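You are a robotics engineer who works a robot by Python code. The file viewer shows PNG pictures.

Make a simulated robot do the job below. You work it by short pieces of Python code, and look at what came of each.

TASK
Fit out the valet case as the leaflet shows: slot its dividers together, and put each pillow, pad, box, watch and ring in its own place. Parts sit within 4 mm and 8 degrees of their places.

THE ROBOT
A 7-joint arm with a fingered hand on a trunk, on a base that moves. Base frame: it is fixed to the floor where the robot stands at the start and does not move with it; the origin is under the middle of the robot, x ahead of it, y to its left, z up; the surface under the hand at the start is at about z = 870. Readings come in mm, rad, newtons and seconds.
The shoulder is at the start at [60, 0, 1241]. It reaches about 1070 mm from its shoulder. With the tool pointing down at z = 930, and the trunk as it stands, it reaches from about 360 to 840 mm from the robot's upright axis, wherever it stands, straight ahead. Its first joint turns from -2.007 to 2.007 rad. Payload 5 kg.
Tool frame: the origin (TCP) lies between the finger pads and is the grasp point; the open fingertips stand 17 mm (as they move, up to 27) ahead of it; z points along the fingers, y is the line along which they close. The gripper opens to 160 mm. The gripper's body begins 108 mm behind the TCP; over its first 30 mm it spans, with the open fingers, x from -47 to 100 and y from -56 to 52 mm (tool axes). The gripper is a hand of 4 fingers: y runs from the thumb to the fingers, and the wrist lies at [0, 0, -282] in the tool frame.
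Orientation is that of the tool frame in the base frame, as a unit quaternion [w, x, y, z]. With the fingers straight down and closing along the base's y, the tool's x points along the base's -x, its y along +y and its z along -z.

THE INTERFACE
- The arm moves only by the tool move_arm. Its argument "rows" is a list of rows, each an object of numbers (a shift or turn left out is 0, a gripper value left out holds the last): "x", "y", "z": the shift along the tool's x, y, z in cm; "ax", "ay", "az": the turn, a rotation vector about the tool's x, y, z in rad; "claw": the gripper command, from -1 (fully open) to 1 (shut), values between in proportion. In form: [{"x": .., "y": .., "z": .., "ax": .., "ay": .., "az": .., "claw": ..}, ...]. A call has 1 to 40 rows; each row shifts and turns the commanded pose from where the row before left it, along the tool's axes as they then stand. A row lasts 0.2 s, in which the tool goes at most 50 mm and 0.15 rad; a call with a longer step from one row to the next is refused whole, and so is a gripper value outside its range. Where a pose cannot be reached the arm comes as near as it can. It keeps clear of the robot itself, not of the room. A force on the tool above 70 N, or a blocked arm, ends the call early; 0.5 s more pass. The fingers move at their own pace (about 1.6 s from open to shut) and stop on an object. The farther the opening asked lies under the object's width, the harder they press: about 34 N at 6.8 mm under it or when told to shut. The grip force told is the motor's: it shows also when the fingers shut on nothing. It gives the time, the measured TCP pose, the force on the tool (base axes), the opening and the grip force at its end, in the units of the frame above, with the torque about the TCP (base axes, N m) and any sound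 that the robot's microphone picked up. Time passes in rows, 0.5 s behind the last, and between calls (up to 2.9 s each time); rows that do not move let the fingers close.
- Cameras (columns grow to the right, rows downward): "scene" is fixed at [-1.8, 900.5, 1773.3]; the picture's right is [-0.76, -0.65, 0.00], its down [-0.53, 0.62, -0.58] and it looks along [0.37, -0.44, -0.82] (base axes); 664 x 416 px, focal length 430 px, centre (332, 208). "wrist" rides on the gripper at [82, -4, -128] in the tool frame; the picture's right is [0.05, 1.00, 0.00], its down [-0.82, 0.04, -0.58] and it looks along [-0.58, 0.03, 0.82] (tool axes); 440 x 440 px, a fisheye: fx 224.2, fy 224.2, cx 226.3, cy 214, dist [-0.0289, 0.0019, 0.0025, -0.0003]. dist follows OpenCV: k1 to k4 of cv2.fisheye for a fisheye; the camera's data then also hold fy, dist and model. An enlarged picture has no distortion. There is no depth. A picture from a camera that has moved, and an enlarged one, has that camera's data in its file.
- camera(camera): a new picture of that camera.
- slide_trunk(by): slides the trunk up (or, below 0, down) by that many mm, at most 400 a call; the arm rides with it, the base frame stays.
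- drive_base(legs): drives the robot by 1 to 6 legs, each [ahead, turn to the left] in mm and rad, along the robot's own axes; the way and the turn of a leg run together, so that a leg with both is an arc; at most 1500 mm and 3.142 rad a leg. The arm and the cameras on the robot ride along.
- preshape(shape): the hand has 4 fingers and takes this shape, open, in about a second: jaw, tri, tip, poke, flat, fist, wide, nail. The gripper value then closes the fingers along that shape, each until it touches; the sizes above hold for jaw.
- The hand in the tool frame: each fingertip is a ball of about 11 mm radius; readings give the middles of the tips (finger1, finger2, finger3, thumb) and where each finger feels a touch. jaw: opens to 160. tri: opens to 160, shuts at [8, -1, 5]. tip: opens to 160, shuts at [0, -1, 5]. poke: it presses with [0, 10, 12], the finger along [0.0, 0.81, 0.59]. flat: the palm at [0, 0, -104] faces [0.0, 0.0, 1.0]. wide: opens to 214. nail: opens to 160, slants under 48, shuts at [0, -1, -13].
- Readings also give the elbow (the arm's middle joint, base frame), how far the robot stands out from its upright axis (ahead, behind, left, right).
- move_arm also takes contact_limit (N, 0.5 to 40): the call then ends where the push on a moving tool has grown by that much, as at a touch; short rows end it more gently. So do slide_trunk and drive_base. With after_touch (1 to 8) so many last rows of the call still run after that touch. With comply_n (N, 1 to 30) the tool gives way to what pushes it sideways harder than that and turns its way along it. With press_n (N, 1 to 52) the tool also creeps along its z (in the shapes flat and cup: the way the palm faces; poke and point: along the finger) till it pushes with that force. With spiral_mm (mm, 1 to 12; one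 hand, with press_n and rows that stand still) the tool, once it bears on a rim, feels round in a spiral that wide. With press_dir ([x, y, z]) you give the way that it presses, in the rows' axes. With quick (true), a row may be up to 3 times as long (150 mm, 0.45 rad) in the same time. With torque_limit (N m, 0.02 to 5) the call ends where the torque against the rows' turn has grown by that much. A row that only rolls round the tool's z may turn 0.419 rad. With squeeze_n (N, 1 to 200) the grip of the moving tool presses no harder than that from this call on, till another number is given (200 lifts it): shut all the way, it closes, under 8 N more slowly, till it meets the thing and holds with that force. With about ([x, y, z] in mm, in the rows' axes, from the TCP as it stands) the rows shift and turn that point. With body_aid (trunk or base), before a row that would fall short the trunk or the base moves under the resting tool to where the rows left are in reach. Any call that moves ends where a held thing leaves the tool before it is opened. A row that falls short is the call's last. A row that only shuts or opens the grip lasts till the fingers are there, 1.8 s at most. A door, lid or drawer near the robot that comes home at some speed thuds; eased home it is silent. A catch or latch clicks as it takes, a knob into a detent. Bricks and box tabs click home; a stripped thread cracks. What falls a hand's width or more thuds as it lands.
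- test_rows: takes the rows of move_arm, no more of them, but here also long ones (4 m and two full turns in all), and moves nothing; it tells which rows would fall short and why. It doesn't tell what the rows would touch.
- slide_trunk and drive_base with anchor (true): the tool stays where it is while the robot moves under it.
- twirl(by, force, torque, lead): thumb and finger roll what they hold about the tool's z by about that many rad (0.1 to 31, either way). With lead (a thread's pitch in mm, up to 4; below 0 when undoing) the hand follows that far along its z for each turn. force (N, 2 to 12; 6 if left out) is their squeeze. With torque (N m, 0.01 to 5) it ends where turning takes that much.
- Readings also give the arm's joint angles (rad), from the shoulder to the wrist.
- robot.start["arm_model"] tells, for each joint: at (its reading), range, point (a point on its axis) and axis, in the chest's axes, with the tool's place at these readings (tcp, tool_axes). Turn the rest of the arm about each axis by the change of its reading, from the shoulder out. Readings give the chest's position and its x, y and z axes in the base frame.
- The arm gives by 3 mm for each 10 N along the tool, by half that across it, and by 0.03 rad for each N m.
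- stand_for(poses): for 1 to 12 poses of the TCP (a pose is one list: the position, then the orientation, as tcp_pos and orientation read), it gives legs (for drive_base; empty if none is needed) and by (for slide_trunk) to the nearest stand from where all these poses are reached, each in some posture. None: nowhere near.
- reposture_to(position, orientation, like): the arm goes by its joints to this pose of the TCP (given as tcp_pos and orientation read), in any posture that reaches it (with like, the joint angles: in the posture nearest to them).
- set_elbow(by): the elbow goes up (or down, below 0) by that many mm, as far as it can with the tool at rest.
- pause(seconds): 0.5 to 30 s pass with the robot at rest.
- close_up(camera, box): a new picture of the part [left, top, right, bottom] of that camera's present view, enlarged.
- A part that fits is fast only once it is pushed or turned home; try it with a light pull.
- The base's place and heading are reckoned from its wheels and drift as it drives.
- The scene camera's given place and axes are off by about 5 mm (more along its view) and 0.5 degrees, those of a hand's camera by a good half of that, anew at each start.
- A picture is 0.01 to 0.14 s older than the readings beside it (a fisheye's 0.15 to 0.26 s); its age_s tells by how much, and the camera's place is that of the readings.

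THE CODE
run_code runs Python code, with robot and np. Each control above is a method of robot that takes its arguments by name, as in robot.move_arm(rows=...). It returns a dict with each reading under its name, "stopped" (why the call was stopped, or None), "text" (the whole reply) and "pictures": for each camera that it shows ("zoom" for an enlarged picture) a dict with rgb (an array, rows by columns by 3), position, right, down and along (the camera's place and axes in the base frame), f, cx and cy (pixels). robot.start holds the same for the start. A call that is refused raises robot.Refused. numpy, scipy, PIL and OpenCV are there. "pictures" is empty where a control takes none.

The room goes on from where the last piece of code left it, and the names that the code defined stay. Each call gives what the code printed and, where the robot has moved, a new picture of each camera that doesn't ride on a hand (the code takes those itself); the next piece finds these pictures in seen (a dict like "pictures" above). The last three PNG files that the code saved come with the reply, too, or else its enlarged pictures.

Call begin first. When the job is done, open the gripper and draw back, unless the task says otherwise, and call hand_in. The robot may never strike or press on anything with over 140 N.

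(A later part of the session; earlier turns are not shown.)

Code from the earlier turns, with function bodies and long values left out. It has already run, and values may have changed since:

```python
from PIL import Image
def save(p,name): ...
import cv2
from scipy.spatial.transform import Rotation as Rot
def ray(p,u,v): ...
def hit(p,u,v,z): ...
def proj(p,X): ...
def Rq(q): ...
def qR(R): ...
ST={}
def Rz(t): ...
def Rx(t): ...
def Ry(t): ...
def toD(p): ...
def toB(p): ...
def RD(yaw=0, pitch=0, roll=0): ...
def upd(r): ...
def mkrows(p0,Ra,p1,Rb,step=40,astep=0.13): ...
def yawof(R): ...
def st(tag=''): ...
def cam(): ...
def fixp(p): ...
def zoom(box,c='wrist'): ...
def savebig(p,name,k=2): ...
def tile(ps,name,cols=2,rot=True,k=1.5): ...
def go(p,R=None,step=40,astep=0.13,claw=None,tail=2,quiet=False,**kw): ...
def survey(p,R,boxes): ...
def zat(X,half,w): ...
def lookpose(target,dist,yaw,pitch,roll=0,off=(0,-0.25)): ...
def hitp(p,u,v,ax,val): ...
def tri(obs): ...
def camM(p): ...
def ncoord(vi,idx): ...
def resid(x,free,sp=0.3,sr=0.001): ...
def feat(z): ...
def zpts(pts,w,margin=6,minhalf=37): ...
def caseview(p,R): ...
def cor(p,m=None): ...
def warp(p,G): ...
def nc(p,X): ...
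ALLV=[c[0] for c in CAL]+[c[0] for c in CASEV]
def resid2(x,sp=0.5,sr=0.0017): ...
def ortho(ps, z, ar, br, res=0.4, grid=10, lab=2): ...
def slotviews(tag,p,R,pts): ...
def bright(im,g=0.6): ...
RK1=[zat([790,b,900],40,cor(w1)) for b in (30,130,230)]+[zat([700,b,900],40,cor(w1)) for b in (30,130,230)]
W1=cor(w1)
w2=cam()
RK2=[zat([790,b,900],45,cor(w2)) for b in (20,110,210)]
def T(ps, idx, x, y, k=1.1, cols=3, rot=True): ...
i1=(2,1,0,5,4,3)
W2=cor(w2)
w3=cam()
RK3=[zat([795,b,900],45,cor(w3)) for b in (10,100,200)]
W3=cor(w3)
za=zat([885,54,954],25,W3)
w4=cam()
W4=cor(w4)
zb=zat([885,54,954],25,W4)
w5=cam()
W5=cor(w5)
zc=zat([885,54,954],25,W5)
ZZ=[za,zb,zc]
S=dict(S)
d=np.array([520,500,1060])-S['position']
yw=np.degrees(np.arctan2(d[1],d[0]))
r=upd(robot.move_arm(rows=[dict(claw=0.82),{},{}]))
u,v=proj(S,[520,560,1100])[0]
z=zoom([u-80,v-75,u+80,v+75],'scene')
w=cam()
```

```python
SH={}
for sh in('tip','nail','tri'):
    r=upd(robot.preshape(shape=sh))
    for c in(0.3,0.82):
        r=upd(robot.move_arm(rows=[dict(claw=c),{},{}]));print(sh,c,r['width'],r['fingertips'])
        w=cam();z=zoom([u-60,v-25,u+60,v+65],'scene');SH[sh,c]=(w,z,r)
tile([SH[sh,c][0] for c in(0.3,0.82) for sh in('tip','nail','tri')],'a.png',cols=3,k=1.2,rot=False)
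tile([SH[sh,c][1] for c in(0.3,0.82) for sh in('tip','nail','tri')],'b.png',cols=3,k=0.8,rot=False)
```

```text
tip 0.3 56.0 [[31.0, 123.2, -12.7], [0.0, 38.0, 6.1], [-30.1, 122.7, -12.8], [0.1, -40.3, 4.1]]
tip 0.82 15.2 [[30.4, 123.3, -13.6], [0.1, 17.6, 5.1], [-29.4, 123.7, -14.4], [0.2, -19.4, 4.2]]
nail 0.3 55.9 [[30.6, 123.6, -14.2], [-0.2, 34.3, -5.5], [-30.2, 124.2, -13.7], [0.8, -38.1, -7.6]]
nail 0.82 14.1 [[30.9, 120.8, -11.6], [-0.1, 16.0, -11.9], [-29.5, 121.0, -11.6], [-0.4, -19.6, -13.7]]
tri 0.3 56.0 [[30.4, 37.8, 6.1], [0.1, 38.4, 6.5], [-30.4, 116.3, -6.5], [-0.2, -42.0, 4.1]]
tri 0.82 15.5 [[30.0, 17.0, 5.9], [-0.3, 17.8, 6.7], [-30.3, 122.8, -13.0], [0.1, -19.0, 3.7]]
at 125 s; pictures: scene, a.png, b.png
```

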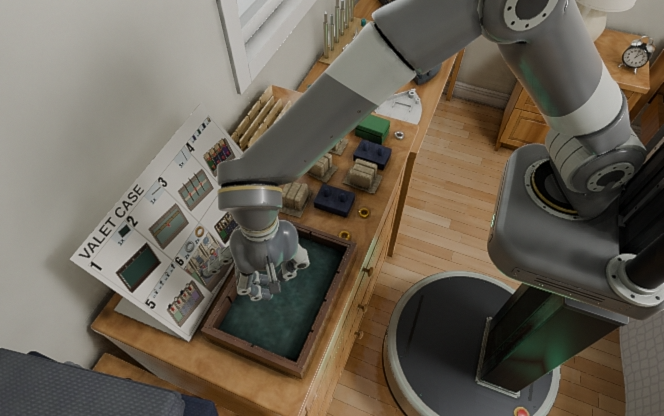

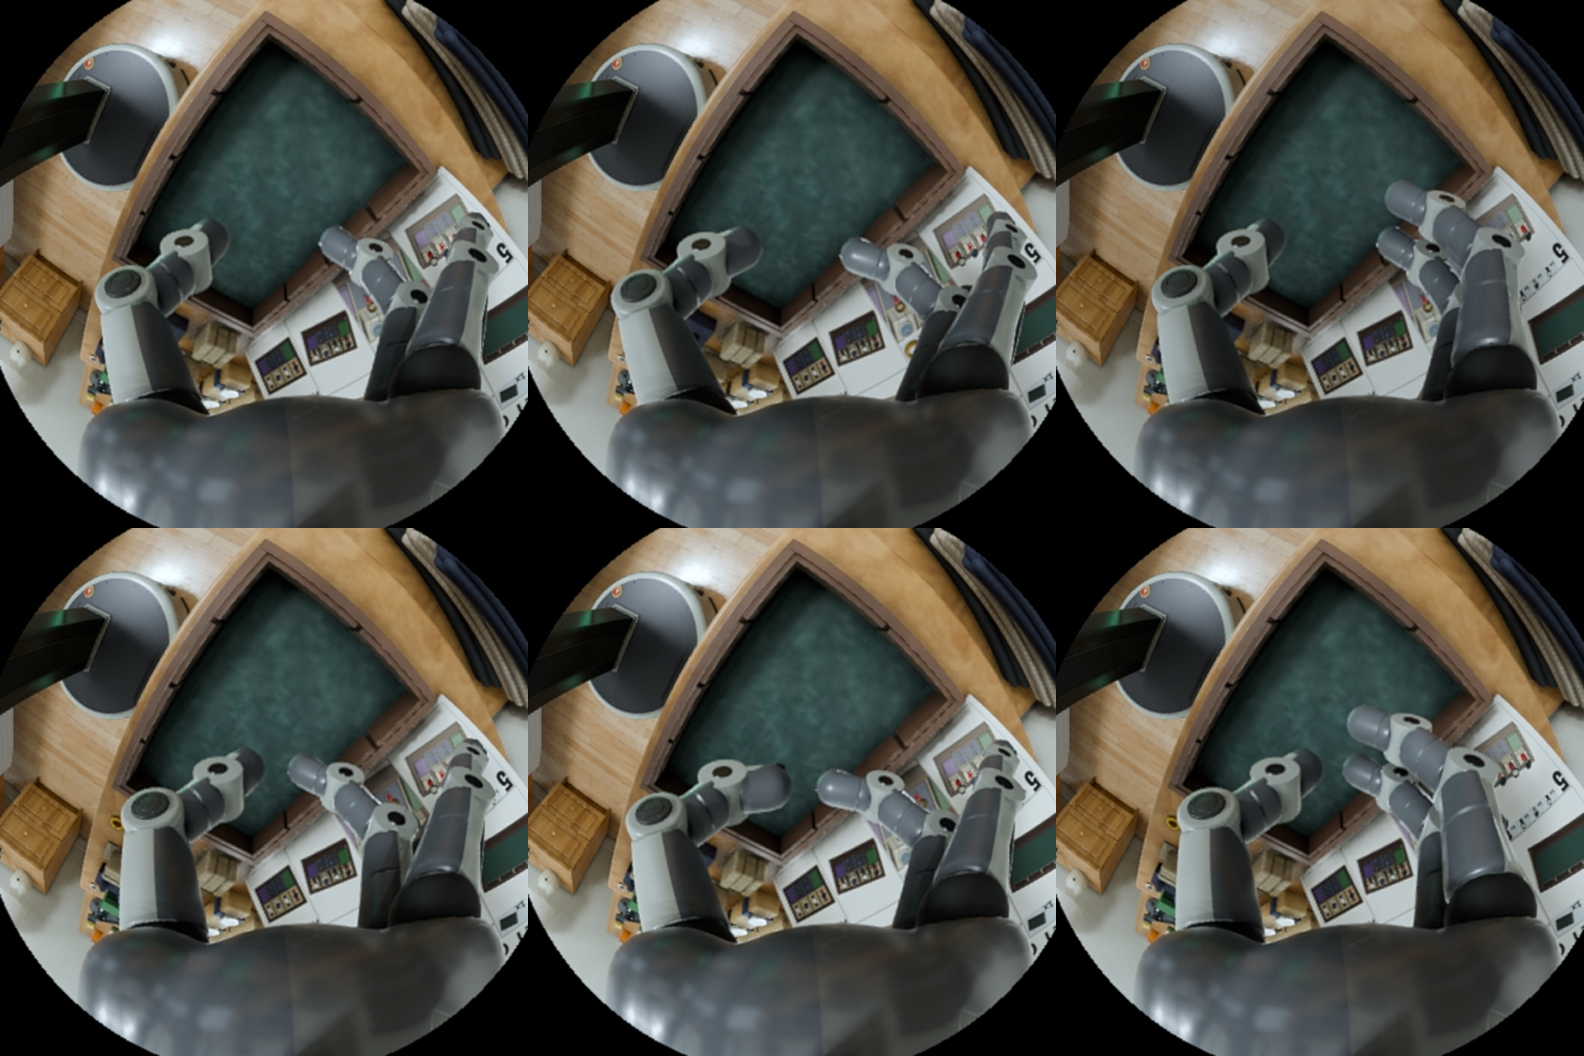

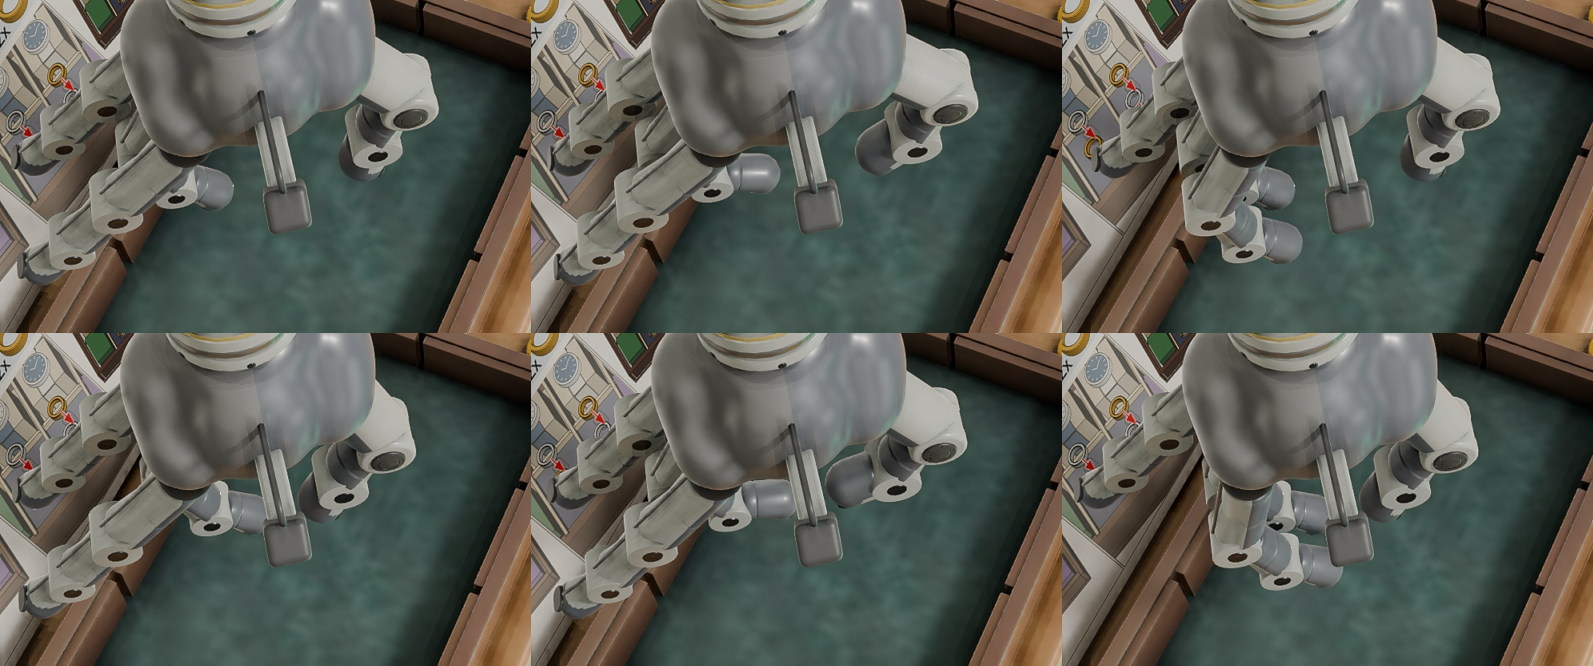

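```python
r=upd(robot.preshape(shape='jaw'))
r=upd(robot.move_arm(rows=[dict(claw=0.85),{},{}]));print(r['width'],r['fingertips'])
wj=cam()
# camera in the tool frame (mean of many readings)
def intool(p):
    q=dict(p);R=p['tR'];q['position']=R.T@(np.array(p['position'])-p['tp'])
    for k in('right','down','along'): q[k]=R.T@np.array(p[k])
    return q
its=[intool(cor(p)) for p in ALLV]
CT={k:np.mean([q[k] for q in its],0) for k in('position','right','down','along')};print(CT,np.std([q['position'] for q in its],0))
def tcam(p):
    q=dict(p);q.update(CT);q['cor']=True;return q
zj=zoom([90,120,390,420]);zk=zoom([170,135,310,275])
def mark(p,pts,k=2,col=(255,0,0),rad=None,im=None):
    if im is None: im=cv2.resize(np.asarray(p['rgb']).astype(np.uint8),None,fx=k,fy=k,interpolation=cv2.INTER_CUBIC)
    for X in pts:
        uv=(proj(p,X)[0]+.5)*k-.5;cv2.drawMarker(im,tuple(int(round(t)) for t in uv),col,0,10,1)
        if rad:
            d=np.array(X)-p['position'];d/=np.linalg.norm(d);e=np.cross(d,[0,0.1,1]);e/=np.linalg.norm(e);f_=np.cross(d,e)
            t=np.linspace(0,2*np.pi,40);c=(proj(p,np.array(X)+rad*(np.outer(np.cos(t),e)+np.outer(np.sin(t),f_)))+.5)*k-.5
            cv2.polylines(im,[np.round(c).astype(np.int32)],True,col,1)
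    return im
Image.fromarray(mark(tcam(zj),r['fingertips'],rad=11)).save('a.png')
Image.fromarray(mark(tcam(zk),r['fingertips'],rad=11)).save('b.png')
tw=tcam(wj)
for n,(uu,vv,x) in dict(tP=(250,460,14),tD=(372,403,12),f1P=(688,385,42),f1D=(585,318,41),f2D=(563,405,11)).items():
    print(n,hitp(tw,uu/2,vv/2,0,x))
```

```text
11.1 [[29.3, 15.0, 5.6], [0.2, 16.3, 6.8], [-29.8, 16.5, 6.3], [0.4, -16.8, 3.8]]
{'position': array([  85.866,   -7.549, -128.232]), 'right': array([ 0.049,  0.999, -0.003]), 'down': array([-0.813,  0.038, -0.582]), 'along': array([-0.581,  0.031,  0.814])} [1.108 1.027 0.995]
tP [ 14.    -56.551 -45.311]
tD [ 12.    -28.336 -13.168]
f1P [ 42.     50.317 -45.772]
f1D [41.    34.565 -6.395]
f2D [11.    32.427 -8.159]
at 129 s; pictures: scene, a.png, b.png
```

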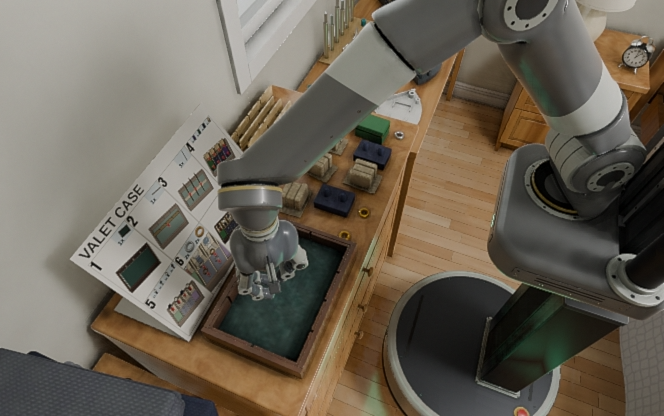

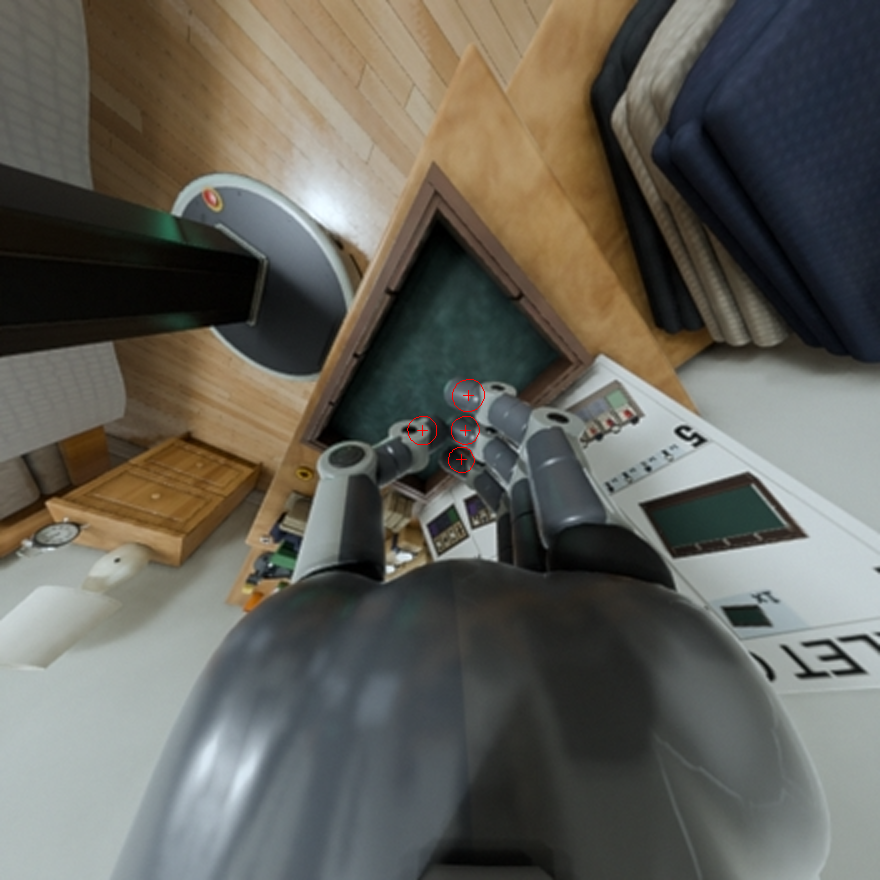

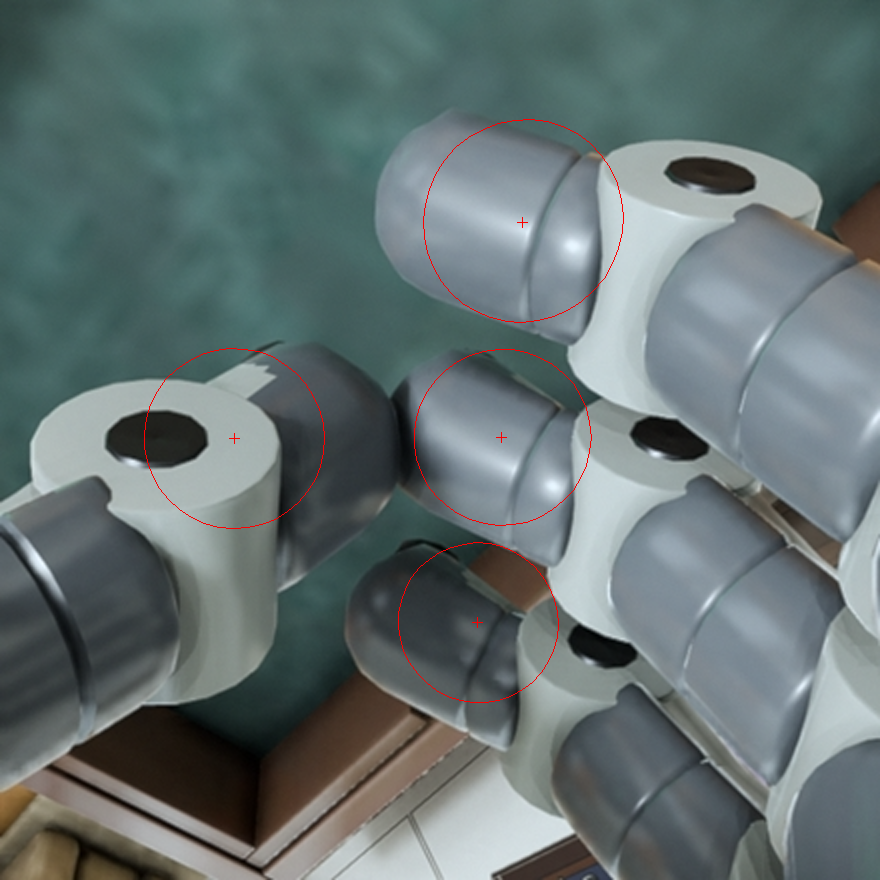

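```python
r=upd(robot.pause(seconds=0.5));print(r['width'],r['fingertips'],r['grasp_force'])
ims=[]
ims.append(mark(tcam(zoom([170,135,310,275])),r['fingertips'],k=1.5,rad=11))
for c in(0.6,0.8,0.86):
    r=upd(robot.move_arm(rows=[dict(claw=c),{},{}]));print(c,r['width'],r['fingertips'])
    zk=zoom([170,135,310,275])
    r=upd(robot.pause(seconds=1));print(c,r['width'],r['fingertips'])
    ims.append(mark(tcam(zk),r['fingertips'],k=1.5,rad=11))
tile(ims,'a.png',k=1,rot=False)
```

```text
11.4 [[30.6, 17.3, 6.4], [0.2, 16.3, 6.8], [-29.8, 16.5, 6.3], [-0.1, -18.2, 3.9]] 0.0
0.6 31.1 [[30.6, 26.3, 6.5], [-0.7, 26.0, 6.1], [-29.9, 26.1, 6.3], [0.0, -27.8, 3.6]]
0.6 31.1 [[30.6, 26.3, 6.5], [-0.7, 26.0, 6.1], [-29.9, 26.1, 6.3], [0.0, -27.8, 3.6]]
0.8 17.5 [[30.3, 18.7, 5.2], [-0.3, 17.4, 5.0], [-29.7, 18.4, 7.4], [0.2, -20.7, 3.9]]
0.8 17.4 [[30.3, 18.7, 5.2], [-0.3, 17.4, 5.0], [-29.7, 18.4, 7.4], [0.2, -20.7, 3.9]]
0.86 11.3 [[30.4, 15.4, 6.1], [0.3, 15.0, 6.0], [-30.0, 16.2, 6.3], [0.6, -17.5, 3.2]]
0.86 11.1 [[30.4, 15.4, 6.1], [0.3, 15.0, 6.0], [-30.0, 16.2, 6.3], [0.6, -17.5, 3.2]]
at 136 s; pictures: scene, a.png
```

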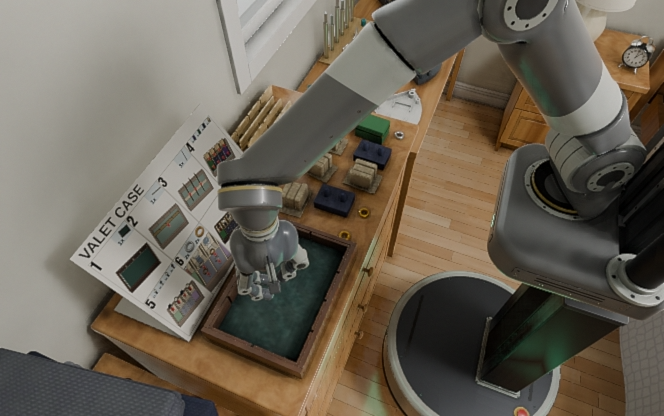

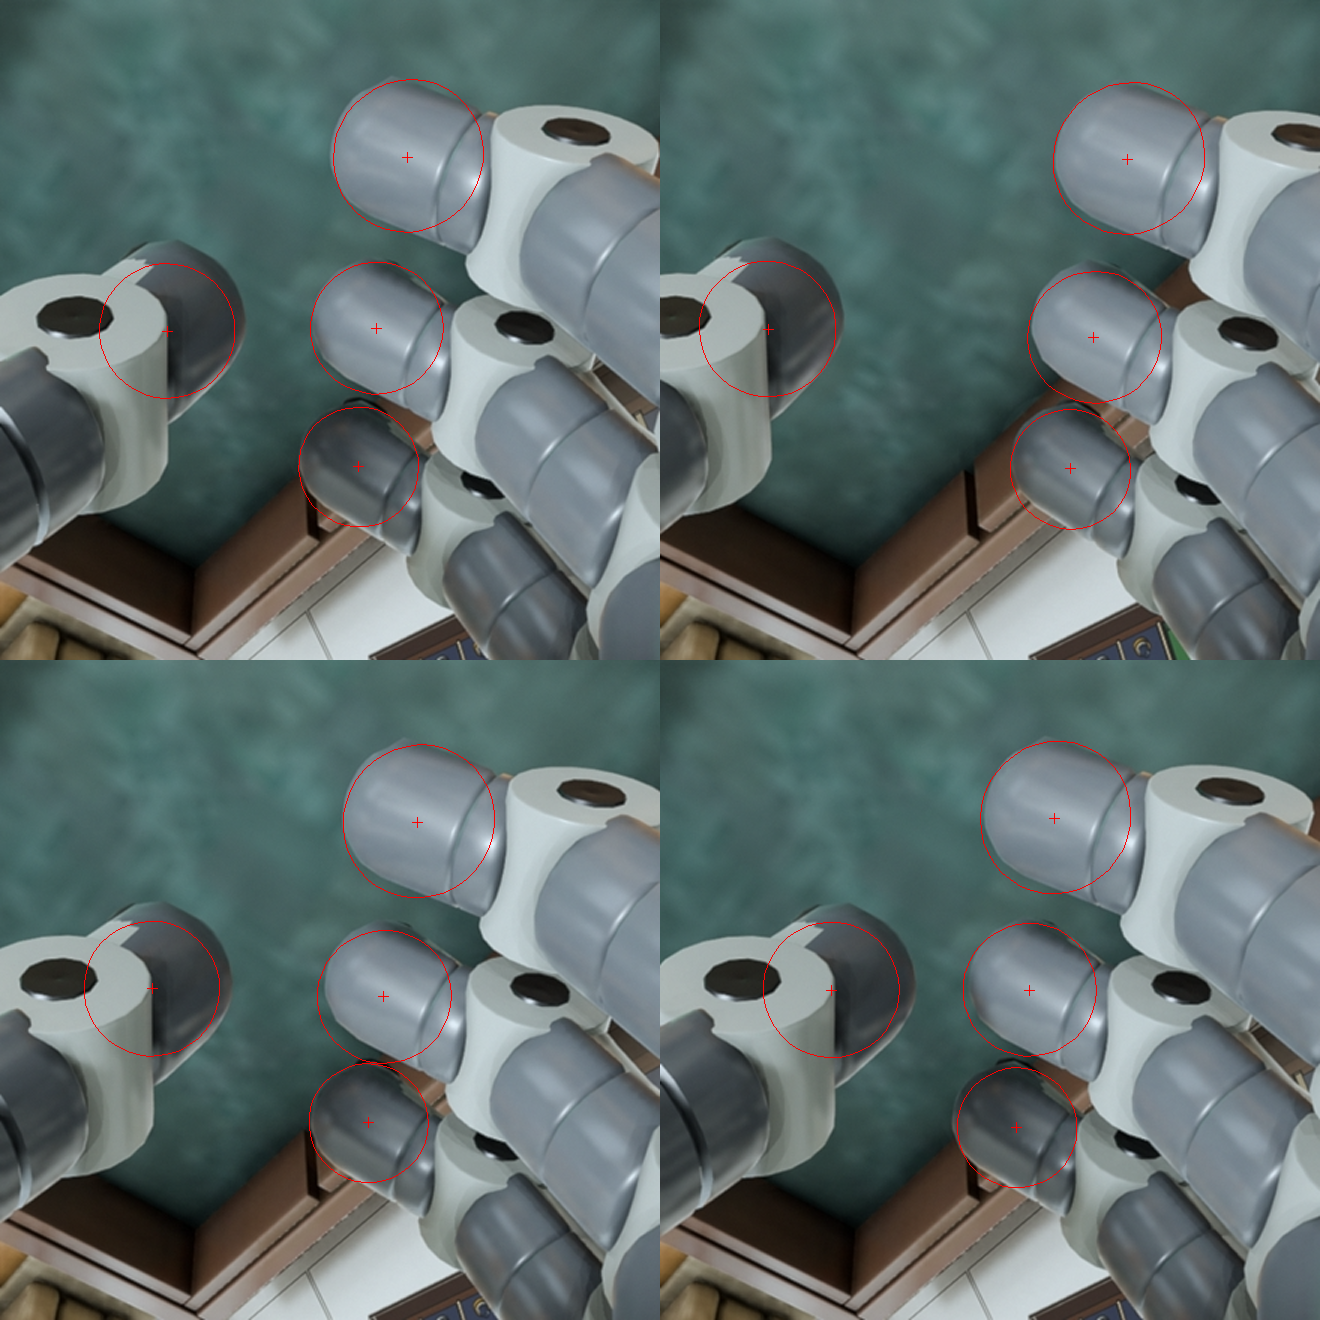

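```python
def tipsD(r=None):
    r=r or ST['r'];return ST['p']+np.array(r['fingertips'])@ST['R'].T
def touch(dz,lim=2.5,step=3,d=(0,0,-1),**kw):
    r=go(ST['p']+dz*np.array(d,float),step=step,tail=0,contact_limit=lim,quiet=True,**kw)
    return r
go([523,528,930],RD(0),tail=2)
r=touch(45);print(r['text']);print(tipsD())
go([523,528,960],RD(0))
go([523,375-15,950],RD(0)) if False else None
go([500,679-15,950],RD(0))
r=touch(30);print(tipsD(),r.get('touch'))
go(ST['p']+[0,0,30])
```

```text
p [522.3 528.1 933.8] yaw -0.1 z [ 0.006  0.001 -1.   ] F [-0.3 -0.1  0.2] w 11.1 g 0.0 stop None
 p [523.7 528.7 902.7] yaw -0.1 z [ 0.006  0.001 -1.   ] F [0.1 1.2 2.2] w 11.1 g 0.2 stop stopped in row 11: the force on the tool changed by as much as was asked; the commanded pose now lies on the row's line, as far along as the tool got
clock: 141.5
tcp_pos: [337.0, 663.5, 902.7]
orientation: [0.003, -0.154, 0.988, 0.001]
wrist_force: [-0.3, 1.2, 2.2]
moment: [-0.03, 0.03, 0.0]
width: 11.1
grasp_force: 0.2
shape: jaw
fingertips: [[30.4, 15.4, 6.1], [0.3, 15.0, 6.0], [-30.0, 16.2, 6.3], [0.6, -17.5, 3.2]]
touch: [-, -, -, [4.5, -20.3, 19.1]]
joint angles: [-0.304, 0.798, 0.309, 1.787, -0.574, 0.714, -0.887]
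elbow: [222.0, 429.2, 1482.4]
joints allow a turn about the tool's z of: [5.411, -2.443]
trunk travel left (down, up): [-850.0, 140.0]
robot x, y, heading: [-72.4, 220.6, 0.326]
stands out: [594.0, 302.0, 353.0, 345.0]
chest position: [-71.9, 220.3, 1240.8]
chest axes: [[0.9459, 0.3245, 0.0], [-0.3245, 0.9459, -0.0001], [0.0, 0.0001, 1.0]]
stopped in row 11: the force on the tool changed by as much as was asked; the commanded pose now lies on the row's line, as far along as the tool got
[[493.357 544.168 896.427]
 [523.455 543.725 896.714]
 [553.758 544.882 896.604]
 [523.092 511.223 899.478]]
 p [521.  526.4 959.8] yaw -0.1 z [-0.    -0.002 -1.   ] F [-0.2 -0.2  0. ] w 11.0 g 0.0 stop None
 p [499.9 664.6 951.5] yaw -0.2 z [-0.003 -0.004 -1.   ] F [-0.3  0.8  0.2] w 11.0 g 0.0 stop None
 p [499.7 666.  937.8] yaw -0.1 z [-0.    -0.002 -1.   ] F [-0.5 -1.6  1.4] w 11.0 g 0.0 stop stopped in row 6: the force on the tool changed by as much as was asked; the commanded pose now lies on the row's line, as far along as the tool got
[[469.341 681.451 931.679]
 [499.441 681.009 931.77 ]
 [529.742 682.165 931.459]
 [499.095 648.515 934.635]] [[30.5, 14.9, 18.8], [0.7, 13.8, 19.2], [-31.4, 13.8, 18.8], None]
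 p [500.4 667.2 966.7] yaw -0.1 z [-0.002 -0.002 -1.   ] F [ 0.  -0.1  0.4] w 11.0 g 0.0 stop None
at 147 s; pictures: scene
```

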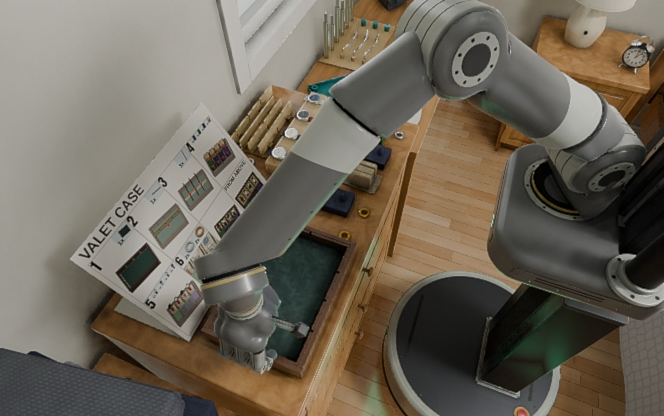

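```python
go([520,520,1040],RD(-45),quiet=True)
go([700,130,1040],RD(-90),quiet=True)
go([800,30,1000],RD(-90,0,0),tail=3) if False else None
go([790,90,990],RD(-90),tail=3)
w6=cam();W6=cor(w6)
RK4=[zat([808,b,905],42,W6) for b in (-20,60,140,215)]
tile([ortho(RK4,916,(740,890),(-70,250),res=0.22,grid=10,lab=1)],'a.png',cols=1,rot=False,k=1)
tile([ortho(RK1,916,(740,890),(-70,250),res=0.22,grid=10,lab=1)],'b.png',cols=1,rot=False,k=1)
```

```text
p [790.7  92.4 990.9] yaw -90.2 z [ 0.003 -0.    -1.   ] F [ 0.5 -0.1 -0. ] w 11.0 g 0.2 stop None
at 153 s; pictures: scene, a.png, b.png
```

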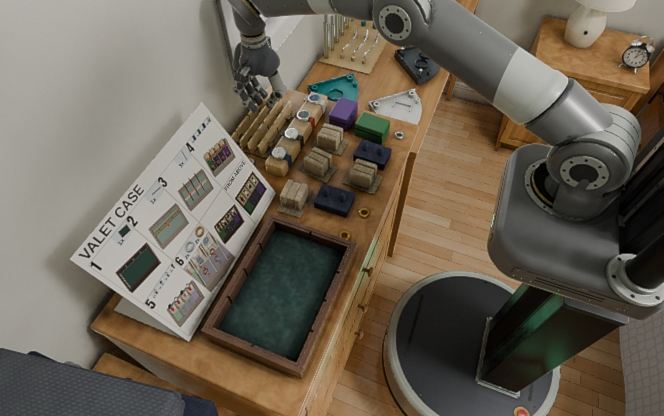

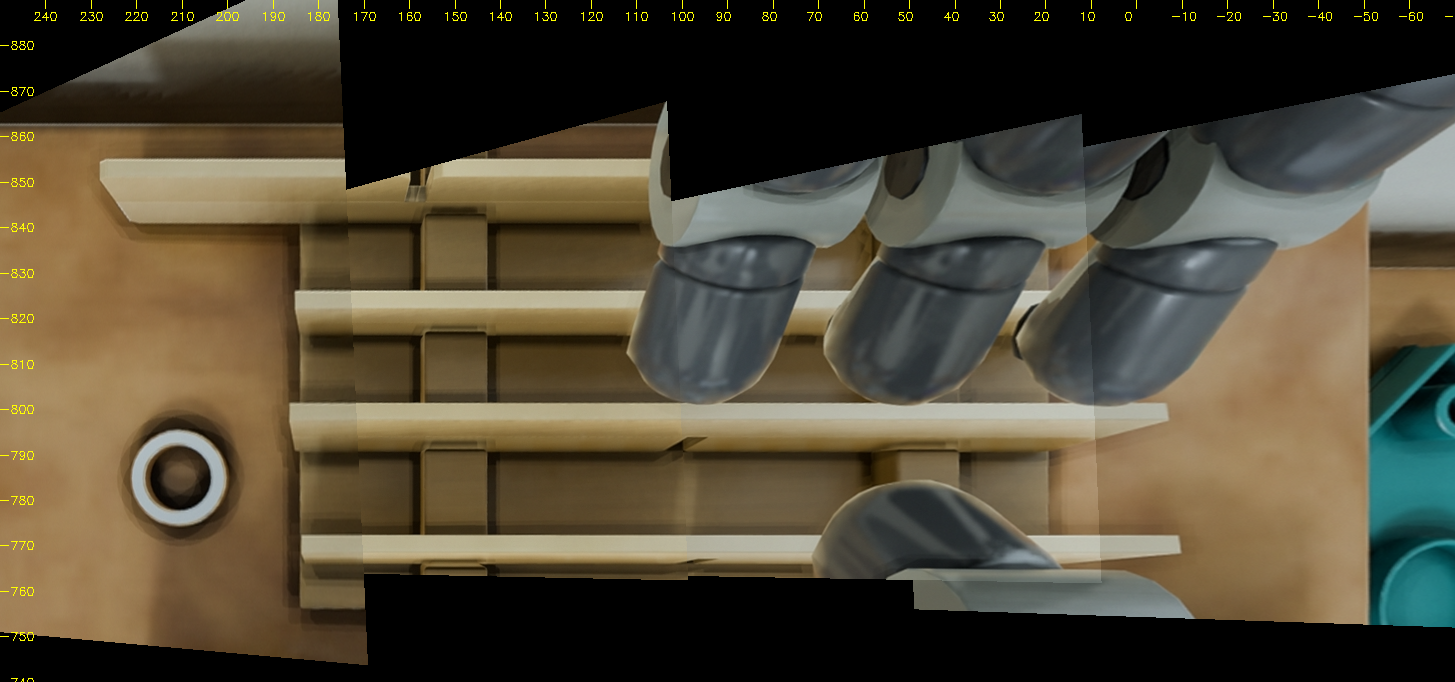

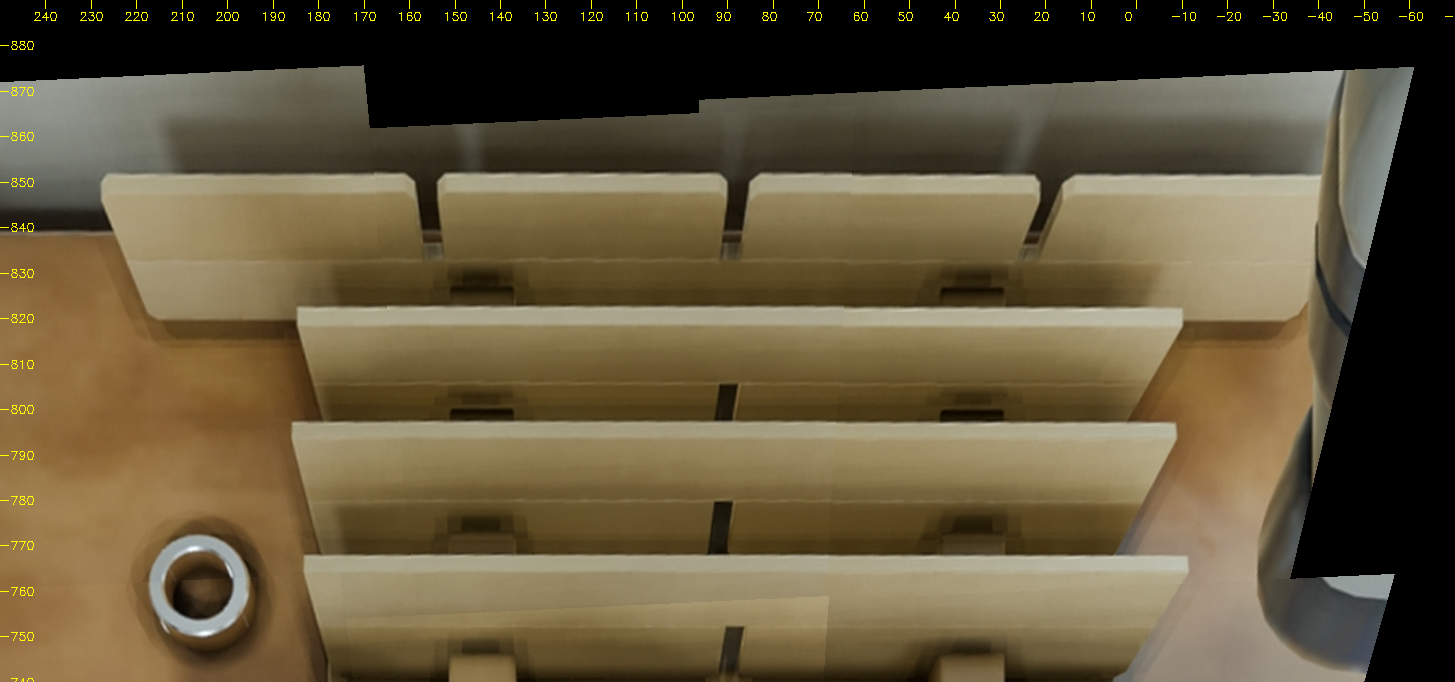

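```python
def claw(wmm): return float(np.clip(1-wmm/80.,-1,1))
def grip(wmm,**kw):
    return upd(robot.move_arm(rows=[dict(claw=claw(wmm)),{},{}],**kw))
def fine(p,R,tol=0.8,n=3,quiet=False):
    p=np.array(p,float)
    go(p,R,quiet=True)
    for i in range(n):
        e=np.linalg.norm(ST['p']-p);ea=np.degrees(np.linalg.norm(Rot.from_matrix(ST['R'].T@R).as_rotvec()))
        if e<tol and ea<0.3: break
        go(ST['p']+0.8*(p-ST['p']),R,quiet=True)
    if not quiet: st()
go([720,130,1030],RD(-45),quiet=True)
go([720,130,1030],RD(0),quiet=True)
r=upd(robot.preshape(shape='tip'));grip(30);grip(14)
Rg=RD(0,-8)
print(robot.test_rows(rows=mkrows(ST['p'],ST['R'],np.array([852,110,930.]),Rg,step=400))['text'])
go([830,110,980],Rg)
fine([852,110,945],Rg,tol=1.2)
print(tipsD())
w=cam();savebig(w,'a.png');savebig(zoom([170,150,290,270]),'b.png')
```

```text
every row is in reach
fingertips at the last pose, as now bent (base frame): [[708.0, 474.0, 940.0], [772.0, 381.0, 923.0], [765.0, 491.0, 948.0], [783.0, 347.0, 925.0]]
 p [829.4 109.1 979. ] yaw -0.2 z [ 0.141 -0.002 -0.99 ] F [ 0.6 -0.2 -0. ] w 14.2 g 0.1 stop None
 p [851.3 111.4 943.1] yaw 0.1 z [ 0.144  0.004 -0.99 ] F [0.  0.4 0.1] w 14.2 g 0.0 stop None
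[[819.366 236.399 953.891]
 [852.223 128.415 937.337]
 [877.949 235.468 963.118]
 [852.369  91.51  938.732]]
at 168 s; pictures: scene, a.png, b.png
```

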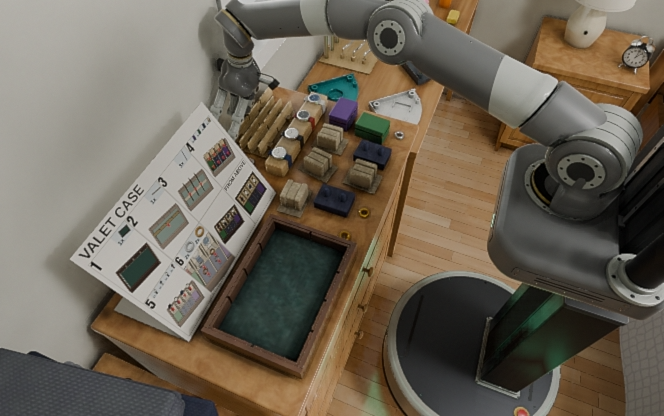

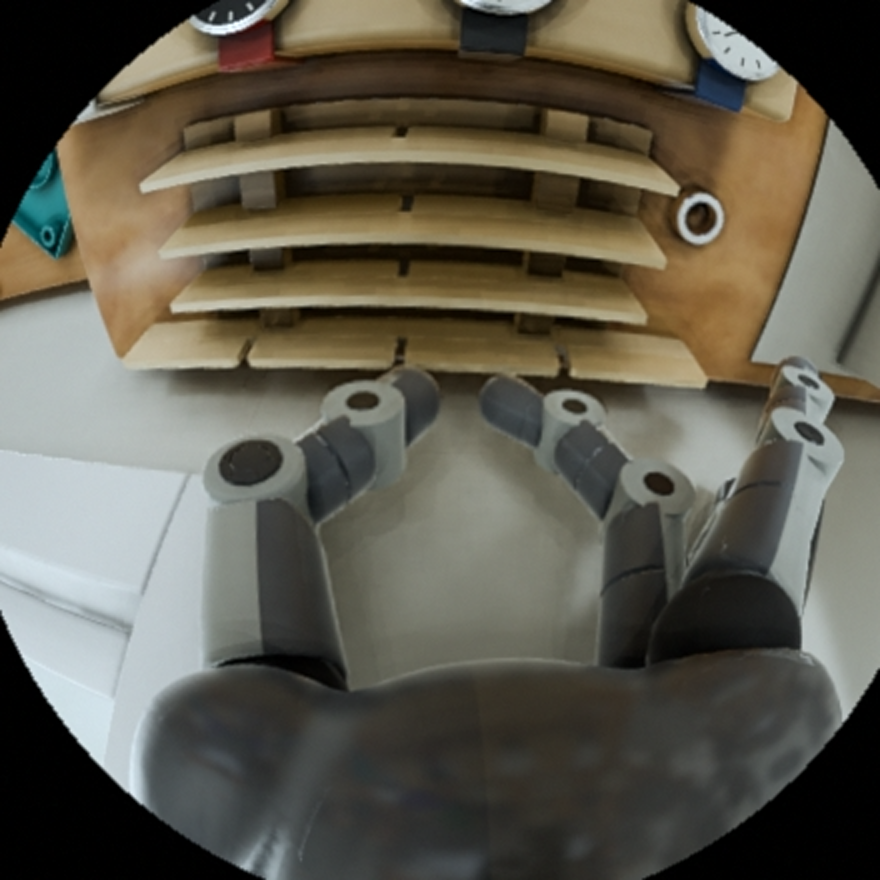

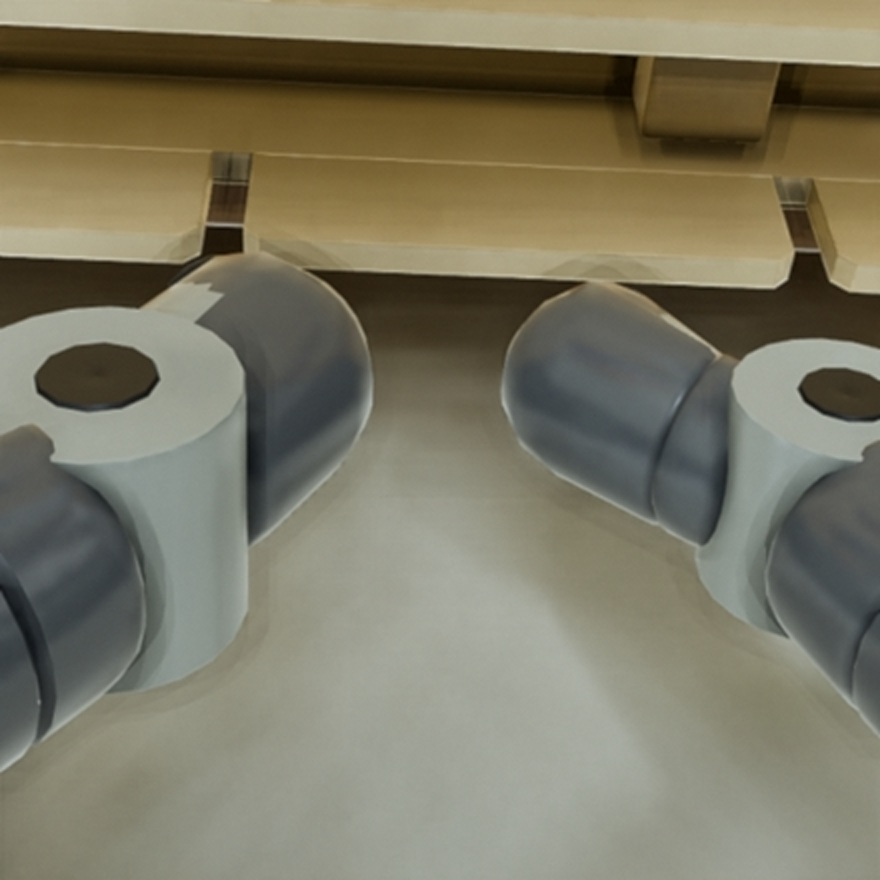

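```python
r=touch(22,lim=2.5,step=2,d=(0.03,0,-1));print(r.get('touch'),tipsD())
za=zoom([170,150,290,270])
r=go(ST['p']+[0,15,-0.5],step=3,tail=2);print(r.get('touch'))
zb=zoom([170,150,290,270])
tile([za,zb],'a.png',rot=False,k=1.5)
```

```text
p [853.1 109.  930.3] yaw 0.1 z [ 0.144  0.004 -0.99 ] F [-0.2 -0.3  2.7] w 13.6 g 0.1 stop stopped in row 11: the force on the tool changed by as much as was asked; the commanded pose now lies on the row's line, as far along as the tool got
[None, [1.1, 15.1, 18.6], None, None] [[821.132 234.046 941.091]
 [853.989 126.063 924.537]
 [879.715 233.116 950.318]
 [854.134  89.158 925.932]]
 p [852.4 126.  932. ] yaw 0.1 z [ 0.144  0.004 -0.99 ] F [-0.5 -0.1  1.1] w 13.6 g 0.0 stop None
[None, [-0.1, 15.8, 18.4], None, None]
at 172 s; pictures: scene, a.png
```

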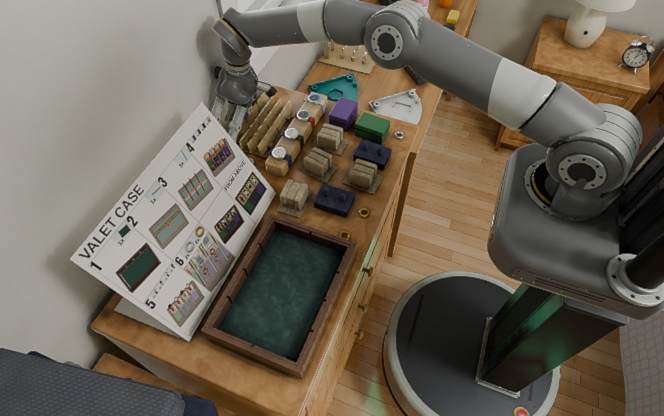

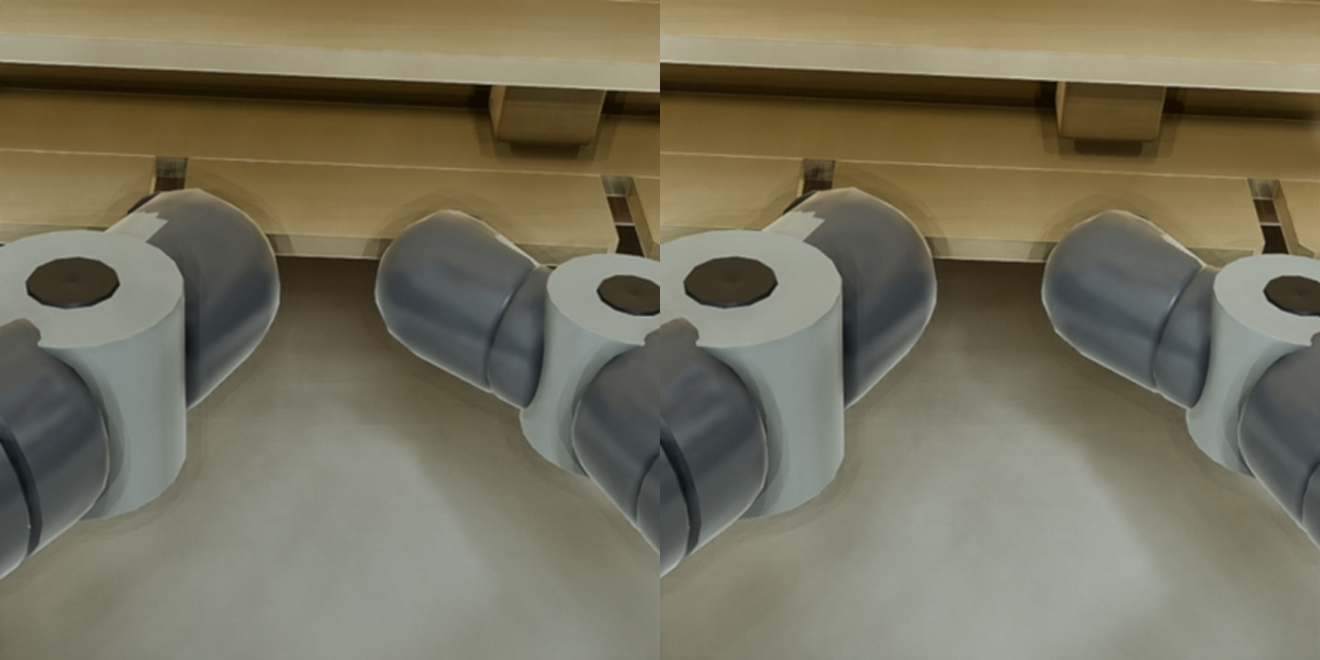

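```python
r=go(ST['p']+[0,30,-1],step=3,tail=2);print(r.get('touch'))
go(ST['p']+[0,0,18],step=10)
wa=cam()
fine([823,120,943],RD(0,-8),tol=1.2)
r=touch(20,lim=2.5,step=2);print(r.get('touch'),tipsD())
r=go(ST['p']+[0,-32,-1],step=3,tail=2);print(r.get('touch'))
go(ST['p']+[0,0,25],step=10)
go([830,130,990],RD(0,-8),tail=3)
w=cam();savebig(w,'a.png')
RK5=[zat([815,b,905],45,cor(w)) for b in (-10,70,150,240)]
tile([ortho(RK5,912,(740,890),(-60,290),res=0.24,grid=10,lab=1)],'b.png',cols=1,rot=False,k=1)
```

```text
p [853.6 153.4 929.5] yaw 0.1 z [ 0.146  0.002 -0.989] F [-0.5 -1.6  4.3] w 12.6 g 0.0 stop None
[None, [0.8, 15.7, 19.3], None, [0.3, -22.9, 19.3]]
 p [853.1 153.4 946.4] yaw 0.1 z [ 0.144  0.004 -0.99 ] F [0.2 0.1 0.1] w 14.4 g 0.1 stop None
 p [824.7 121.4 942.9] yaw -0.3 z [ 0.141 -0.    -0.99 ] F [-0.1  0.1  0.3] w 14.5 g 0.1 stop None
 p [823.2 120.9 930.8] yaw 0.4 z [ 0.14   0.003 -0.99 ] F [0.1 0.2 1.9] w 14.0 g 0.1 stop stopped in row 9: the force on the tool changed by as much as was asked; the commanded pose now lies on the row's line, as far along as the tool got
[None, None, None, [-0.5, -21.4, 18.2]] [[790.56  245.785 941.507]
 [823.71  139.064 924.666]
 [849.186 245.212 950.483]
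 [823.53  101.459 925.743]]
 p [822.7  89.4 931.1] yaw 0.4 z [ 0.141  0.001 -0.99 ] F [-0.3  1.2  4.2] w 12.9 g 0.0 stop None
[None, None, None, [-2.6, -22.2, 19.8]]
 p [823.7  87.  951.7] yaw 0.4 z [ 0.14   0.003 -0.99 ] F [-0.5 -0.2  0.1] w 14.5 g 0.2 stop None
 p [830.2 130.5 990.9] yaw -0.3 z [ 0.139  0.    -0.99 ] F [-0.1  0.5  0.3] w 14.5 g 0.0 stop None
at 187 s; pictures: scene, a.png, b.png
```

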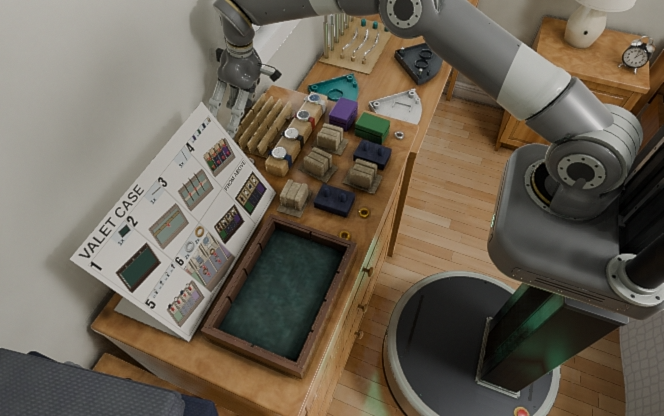

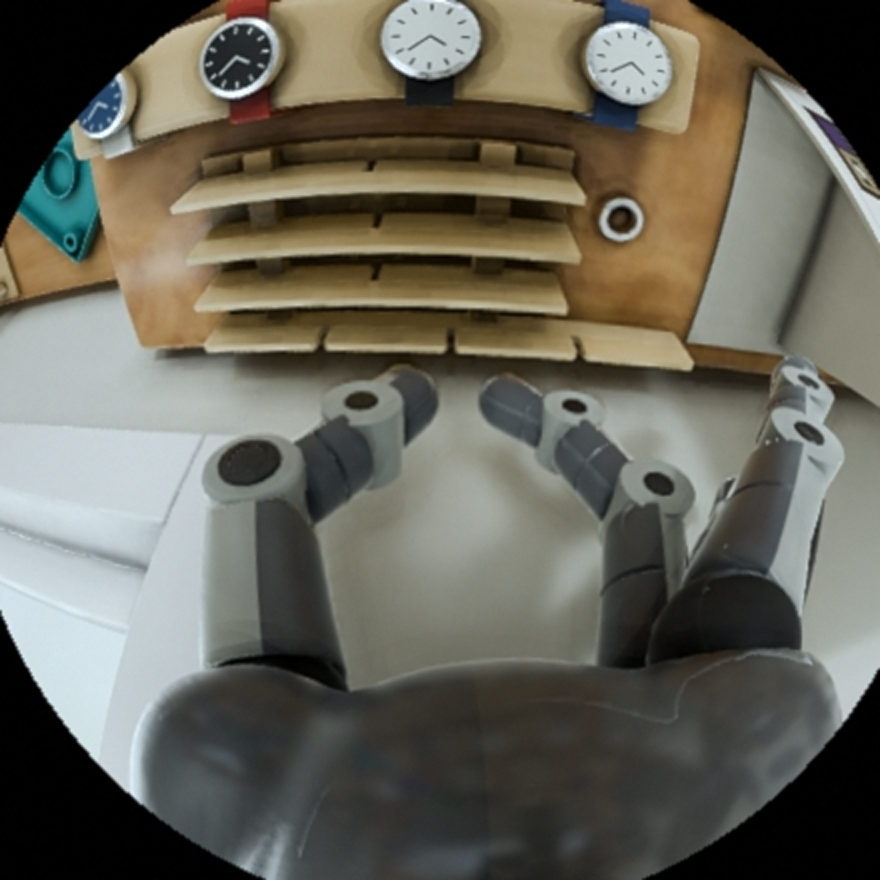

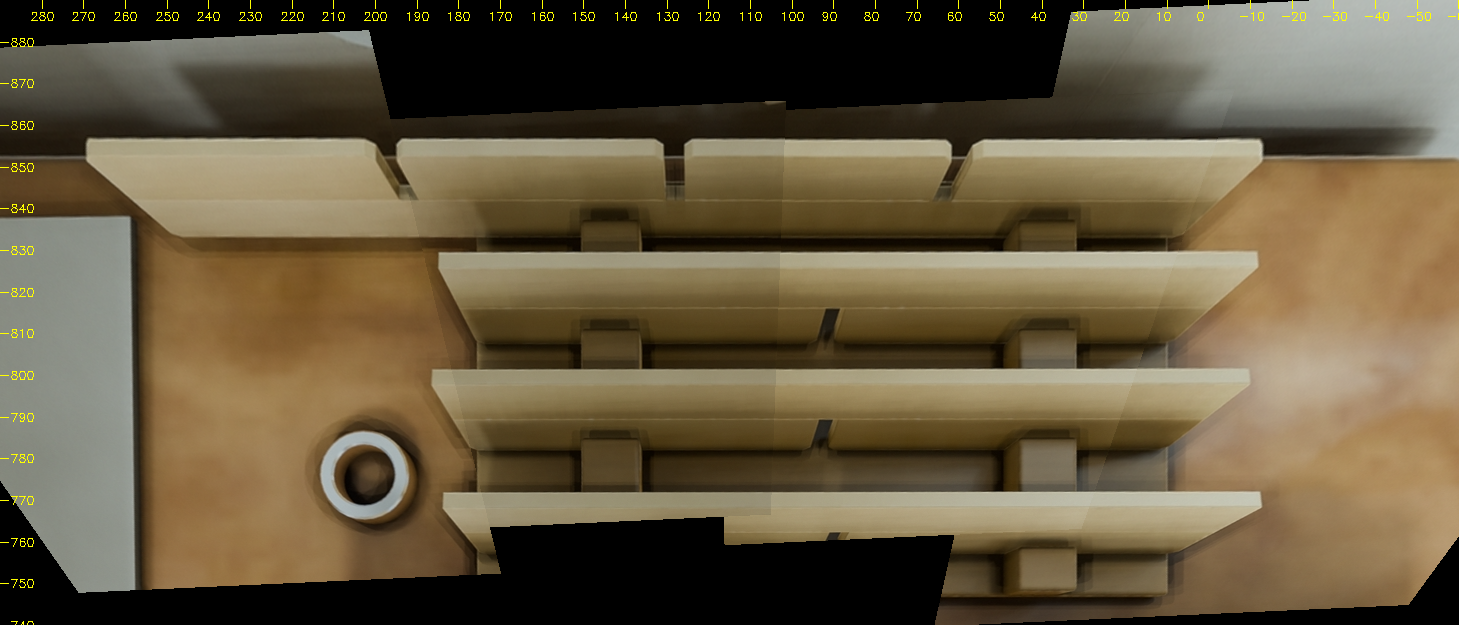

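```python
Rg=RD(0,-5)
go([826,200,960],Rg,quiet=True)
fine([826,222,945],Rg,tol=1.2)
r=touch(23,lim=3,step=3);st();print(r.get('touch'),tipsD())
if not r['stopped']:
    r=go([826,181,ST['p'][2]],step=3,tail=0,contact_limit=5);print(r.get('touch'))
w=cam();savebig(w,'a.png')
```

```text
p [826.4 222.  945.5] yaw -0.2 z [ 0.085  0.001 -0.996] F [0.3 0.2 0.3] w 14.5 g 0.1 stop None
 p [826.2 220.5 924. ] yaw -0.3 z [ 0.085  0.001 -0.996] F [-0.   0.5  0.1] w 14.5 g 0.0 stop None
None [[795.733 345.745 936.333]
 [826.575 238.608 917.825]
 [854.752 344.443 942.077]
 [827.226 200.303 919.663]]
 p [825.4 181.7 923.3] yaw -0.2 z [ 0.096  0.005 -0.995] F [ 0.3 -0.1  0.6] w 13.6 g 0.1 stop None
[None, None, None, [-5.0, -29.3, 11.5]]
at 195 s; pictures: scene, a.png
```

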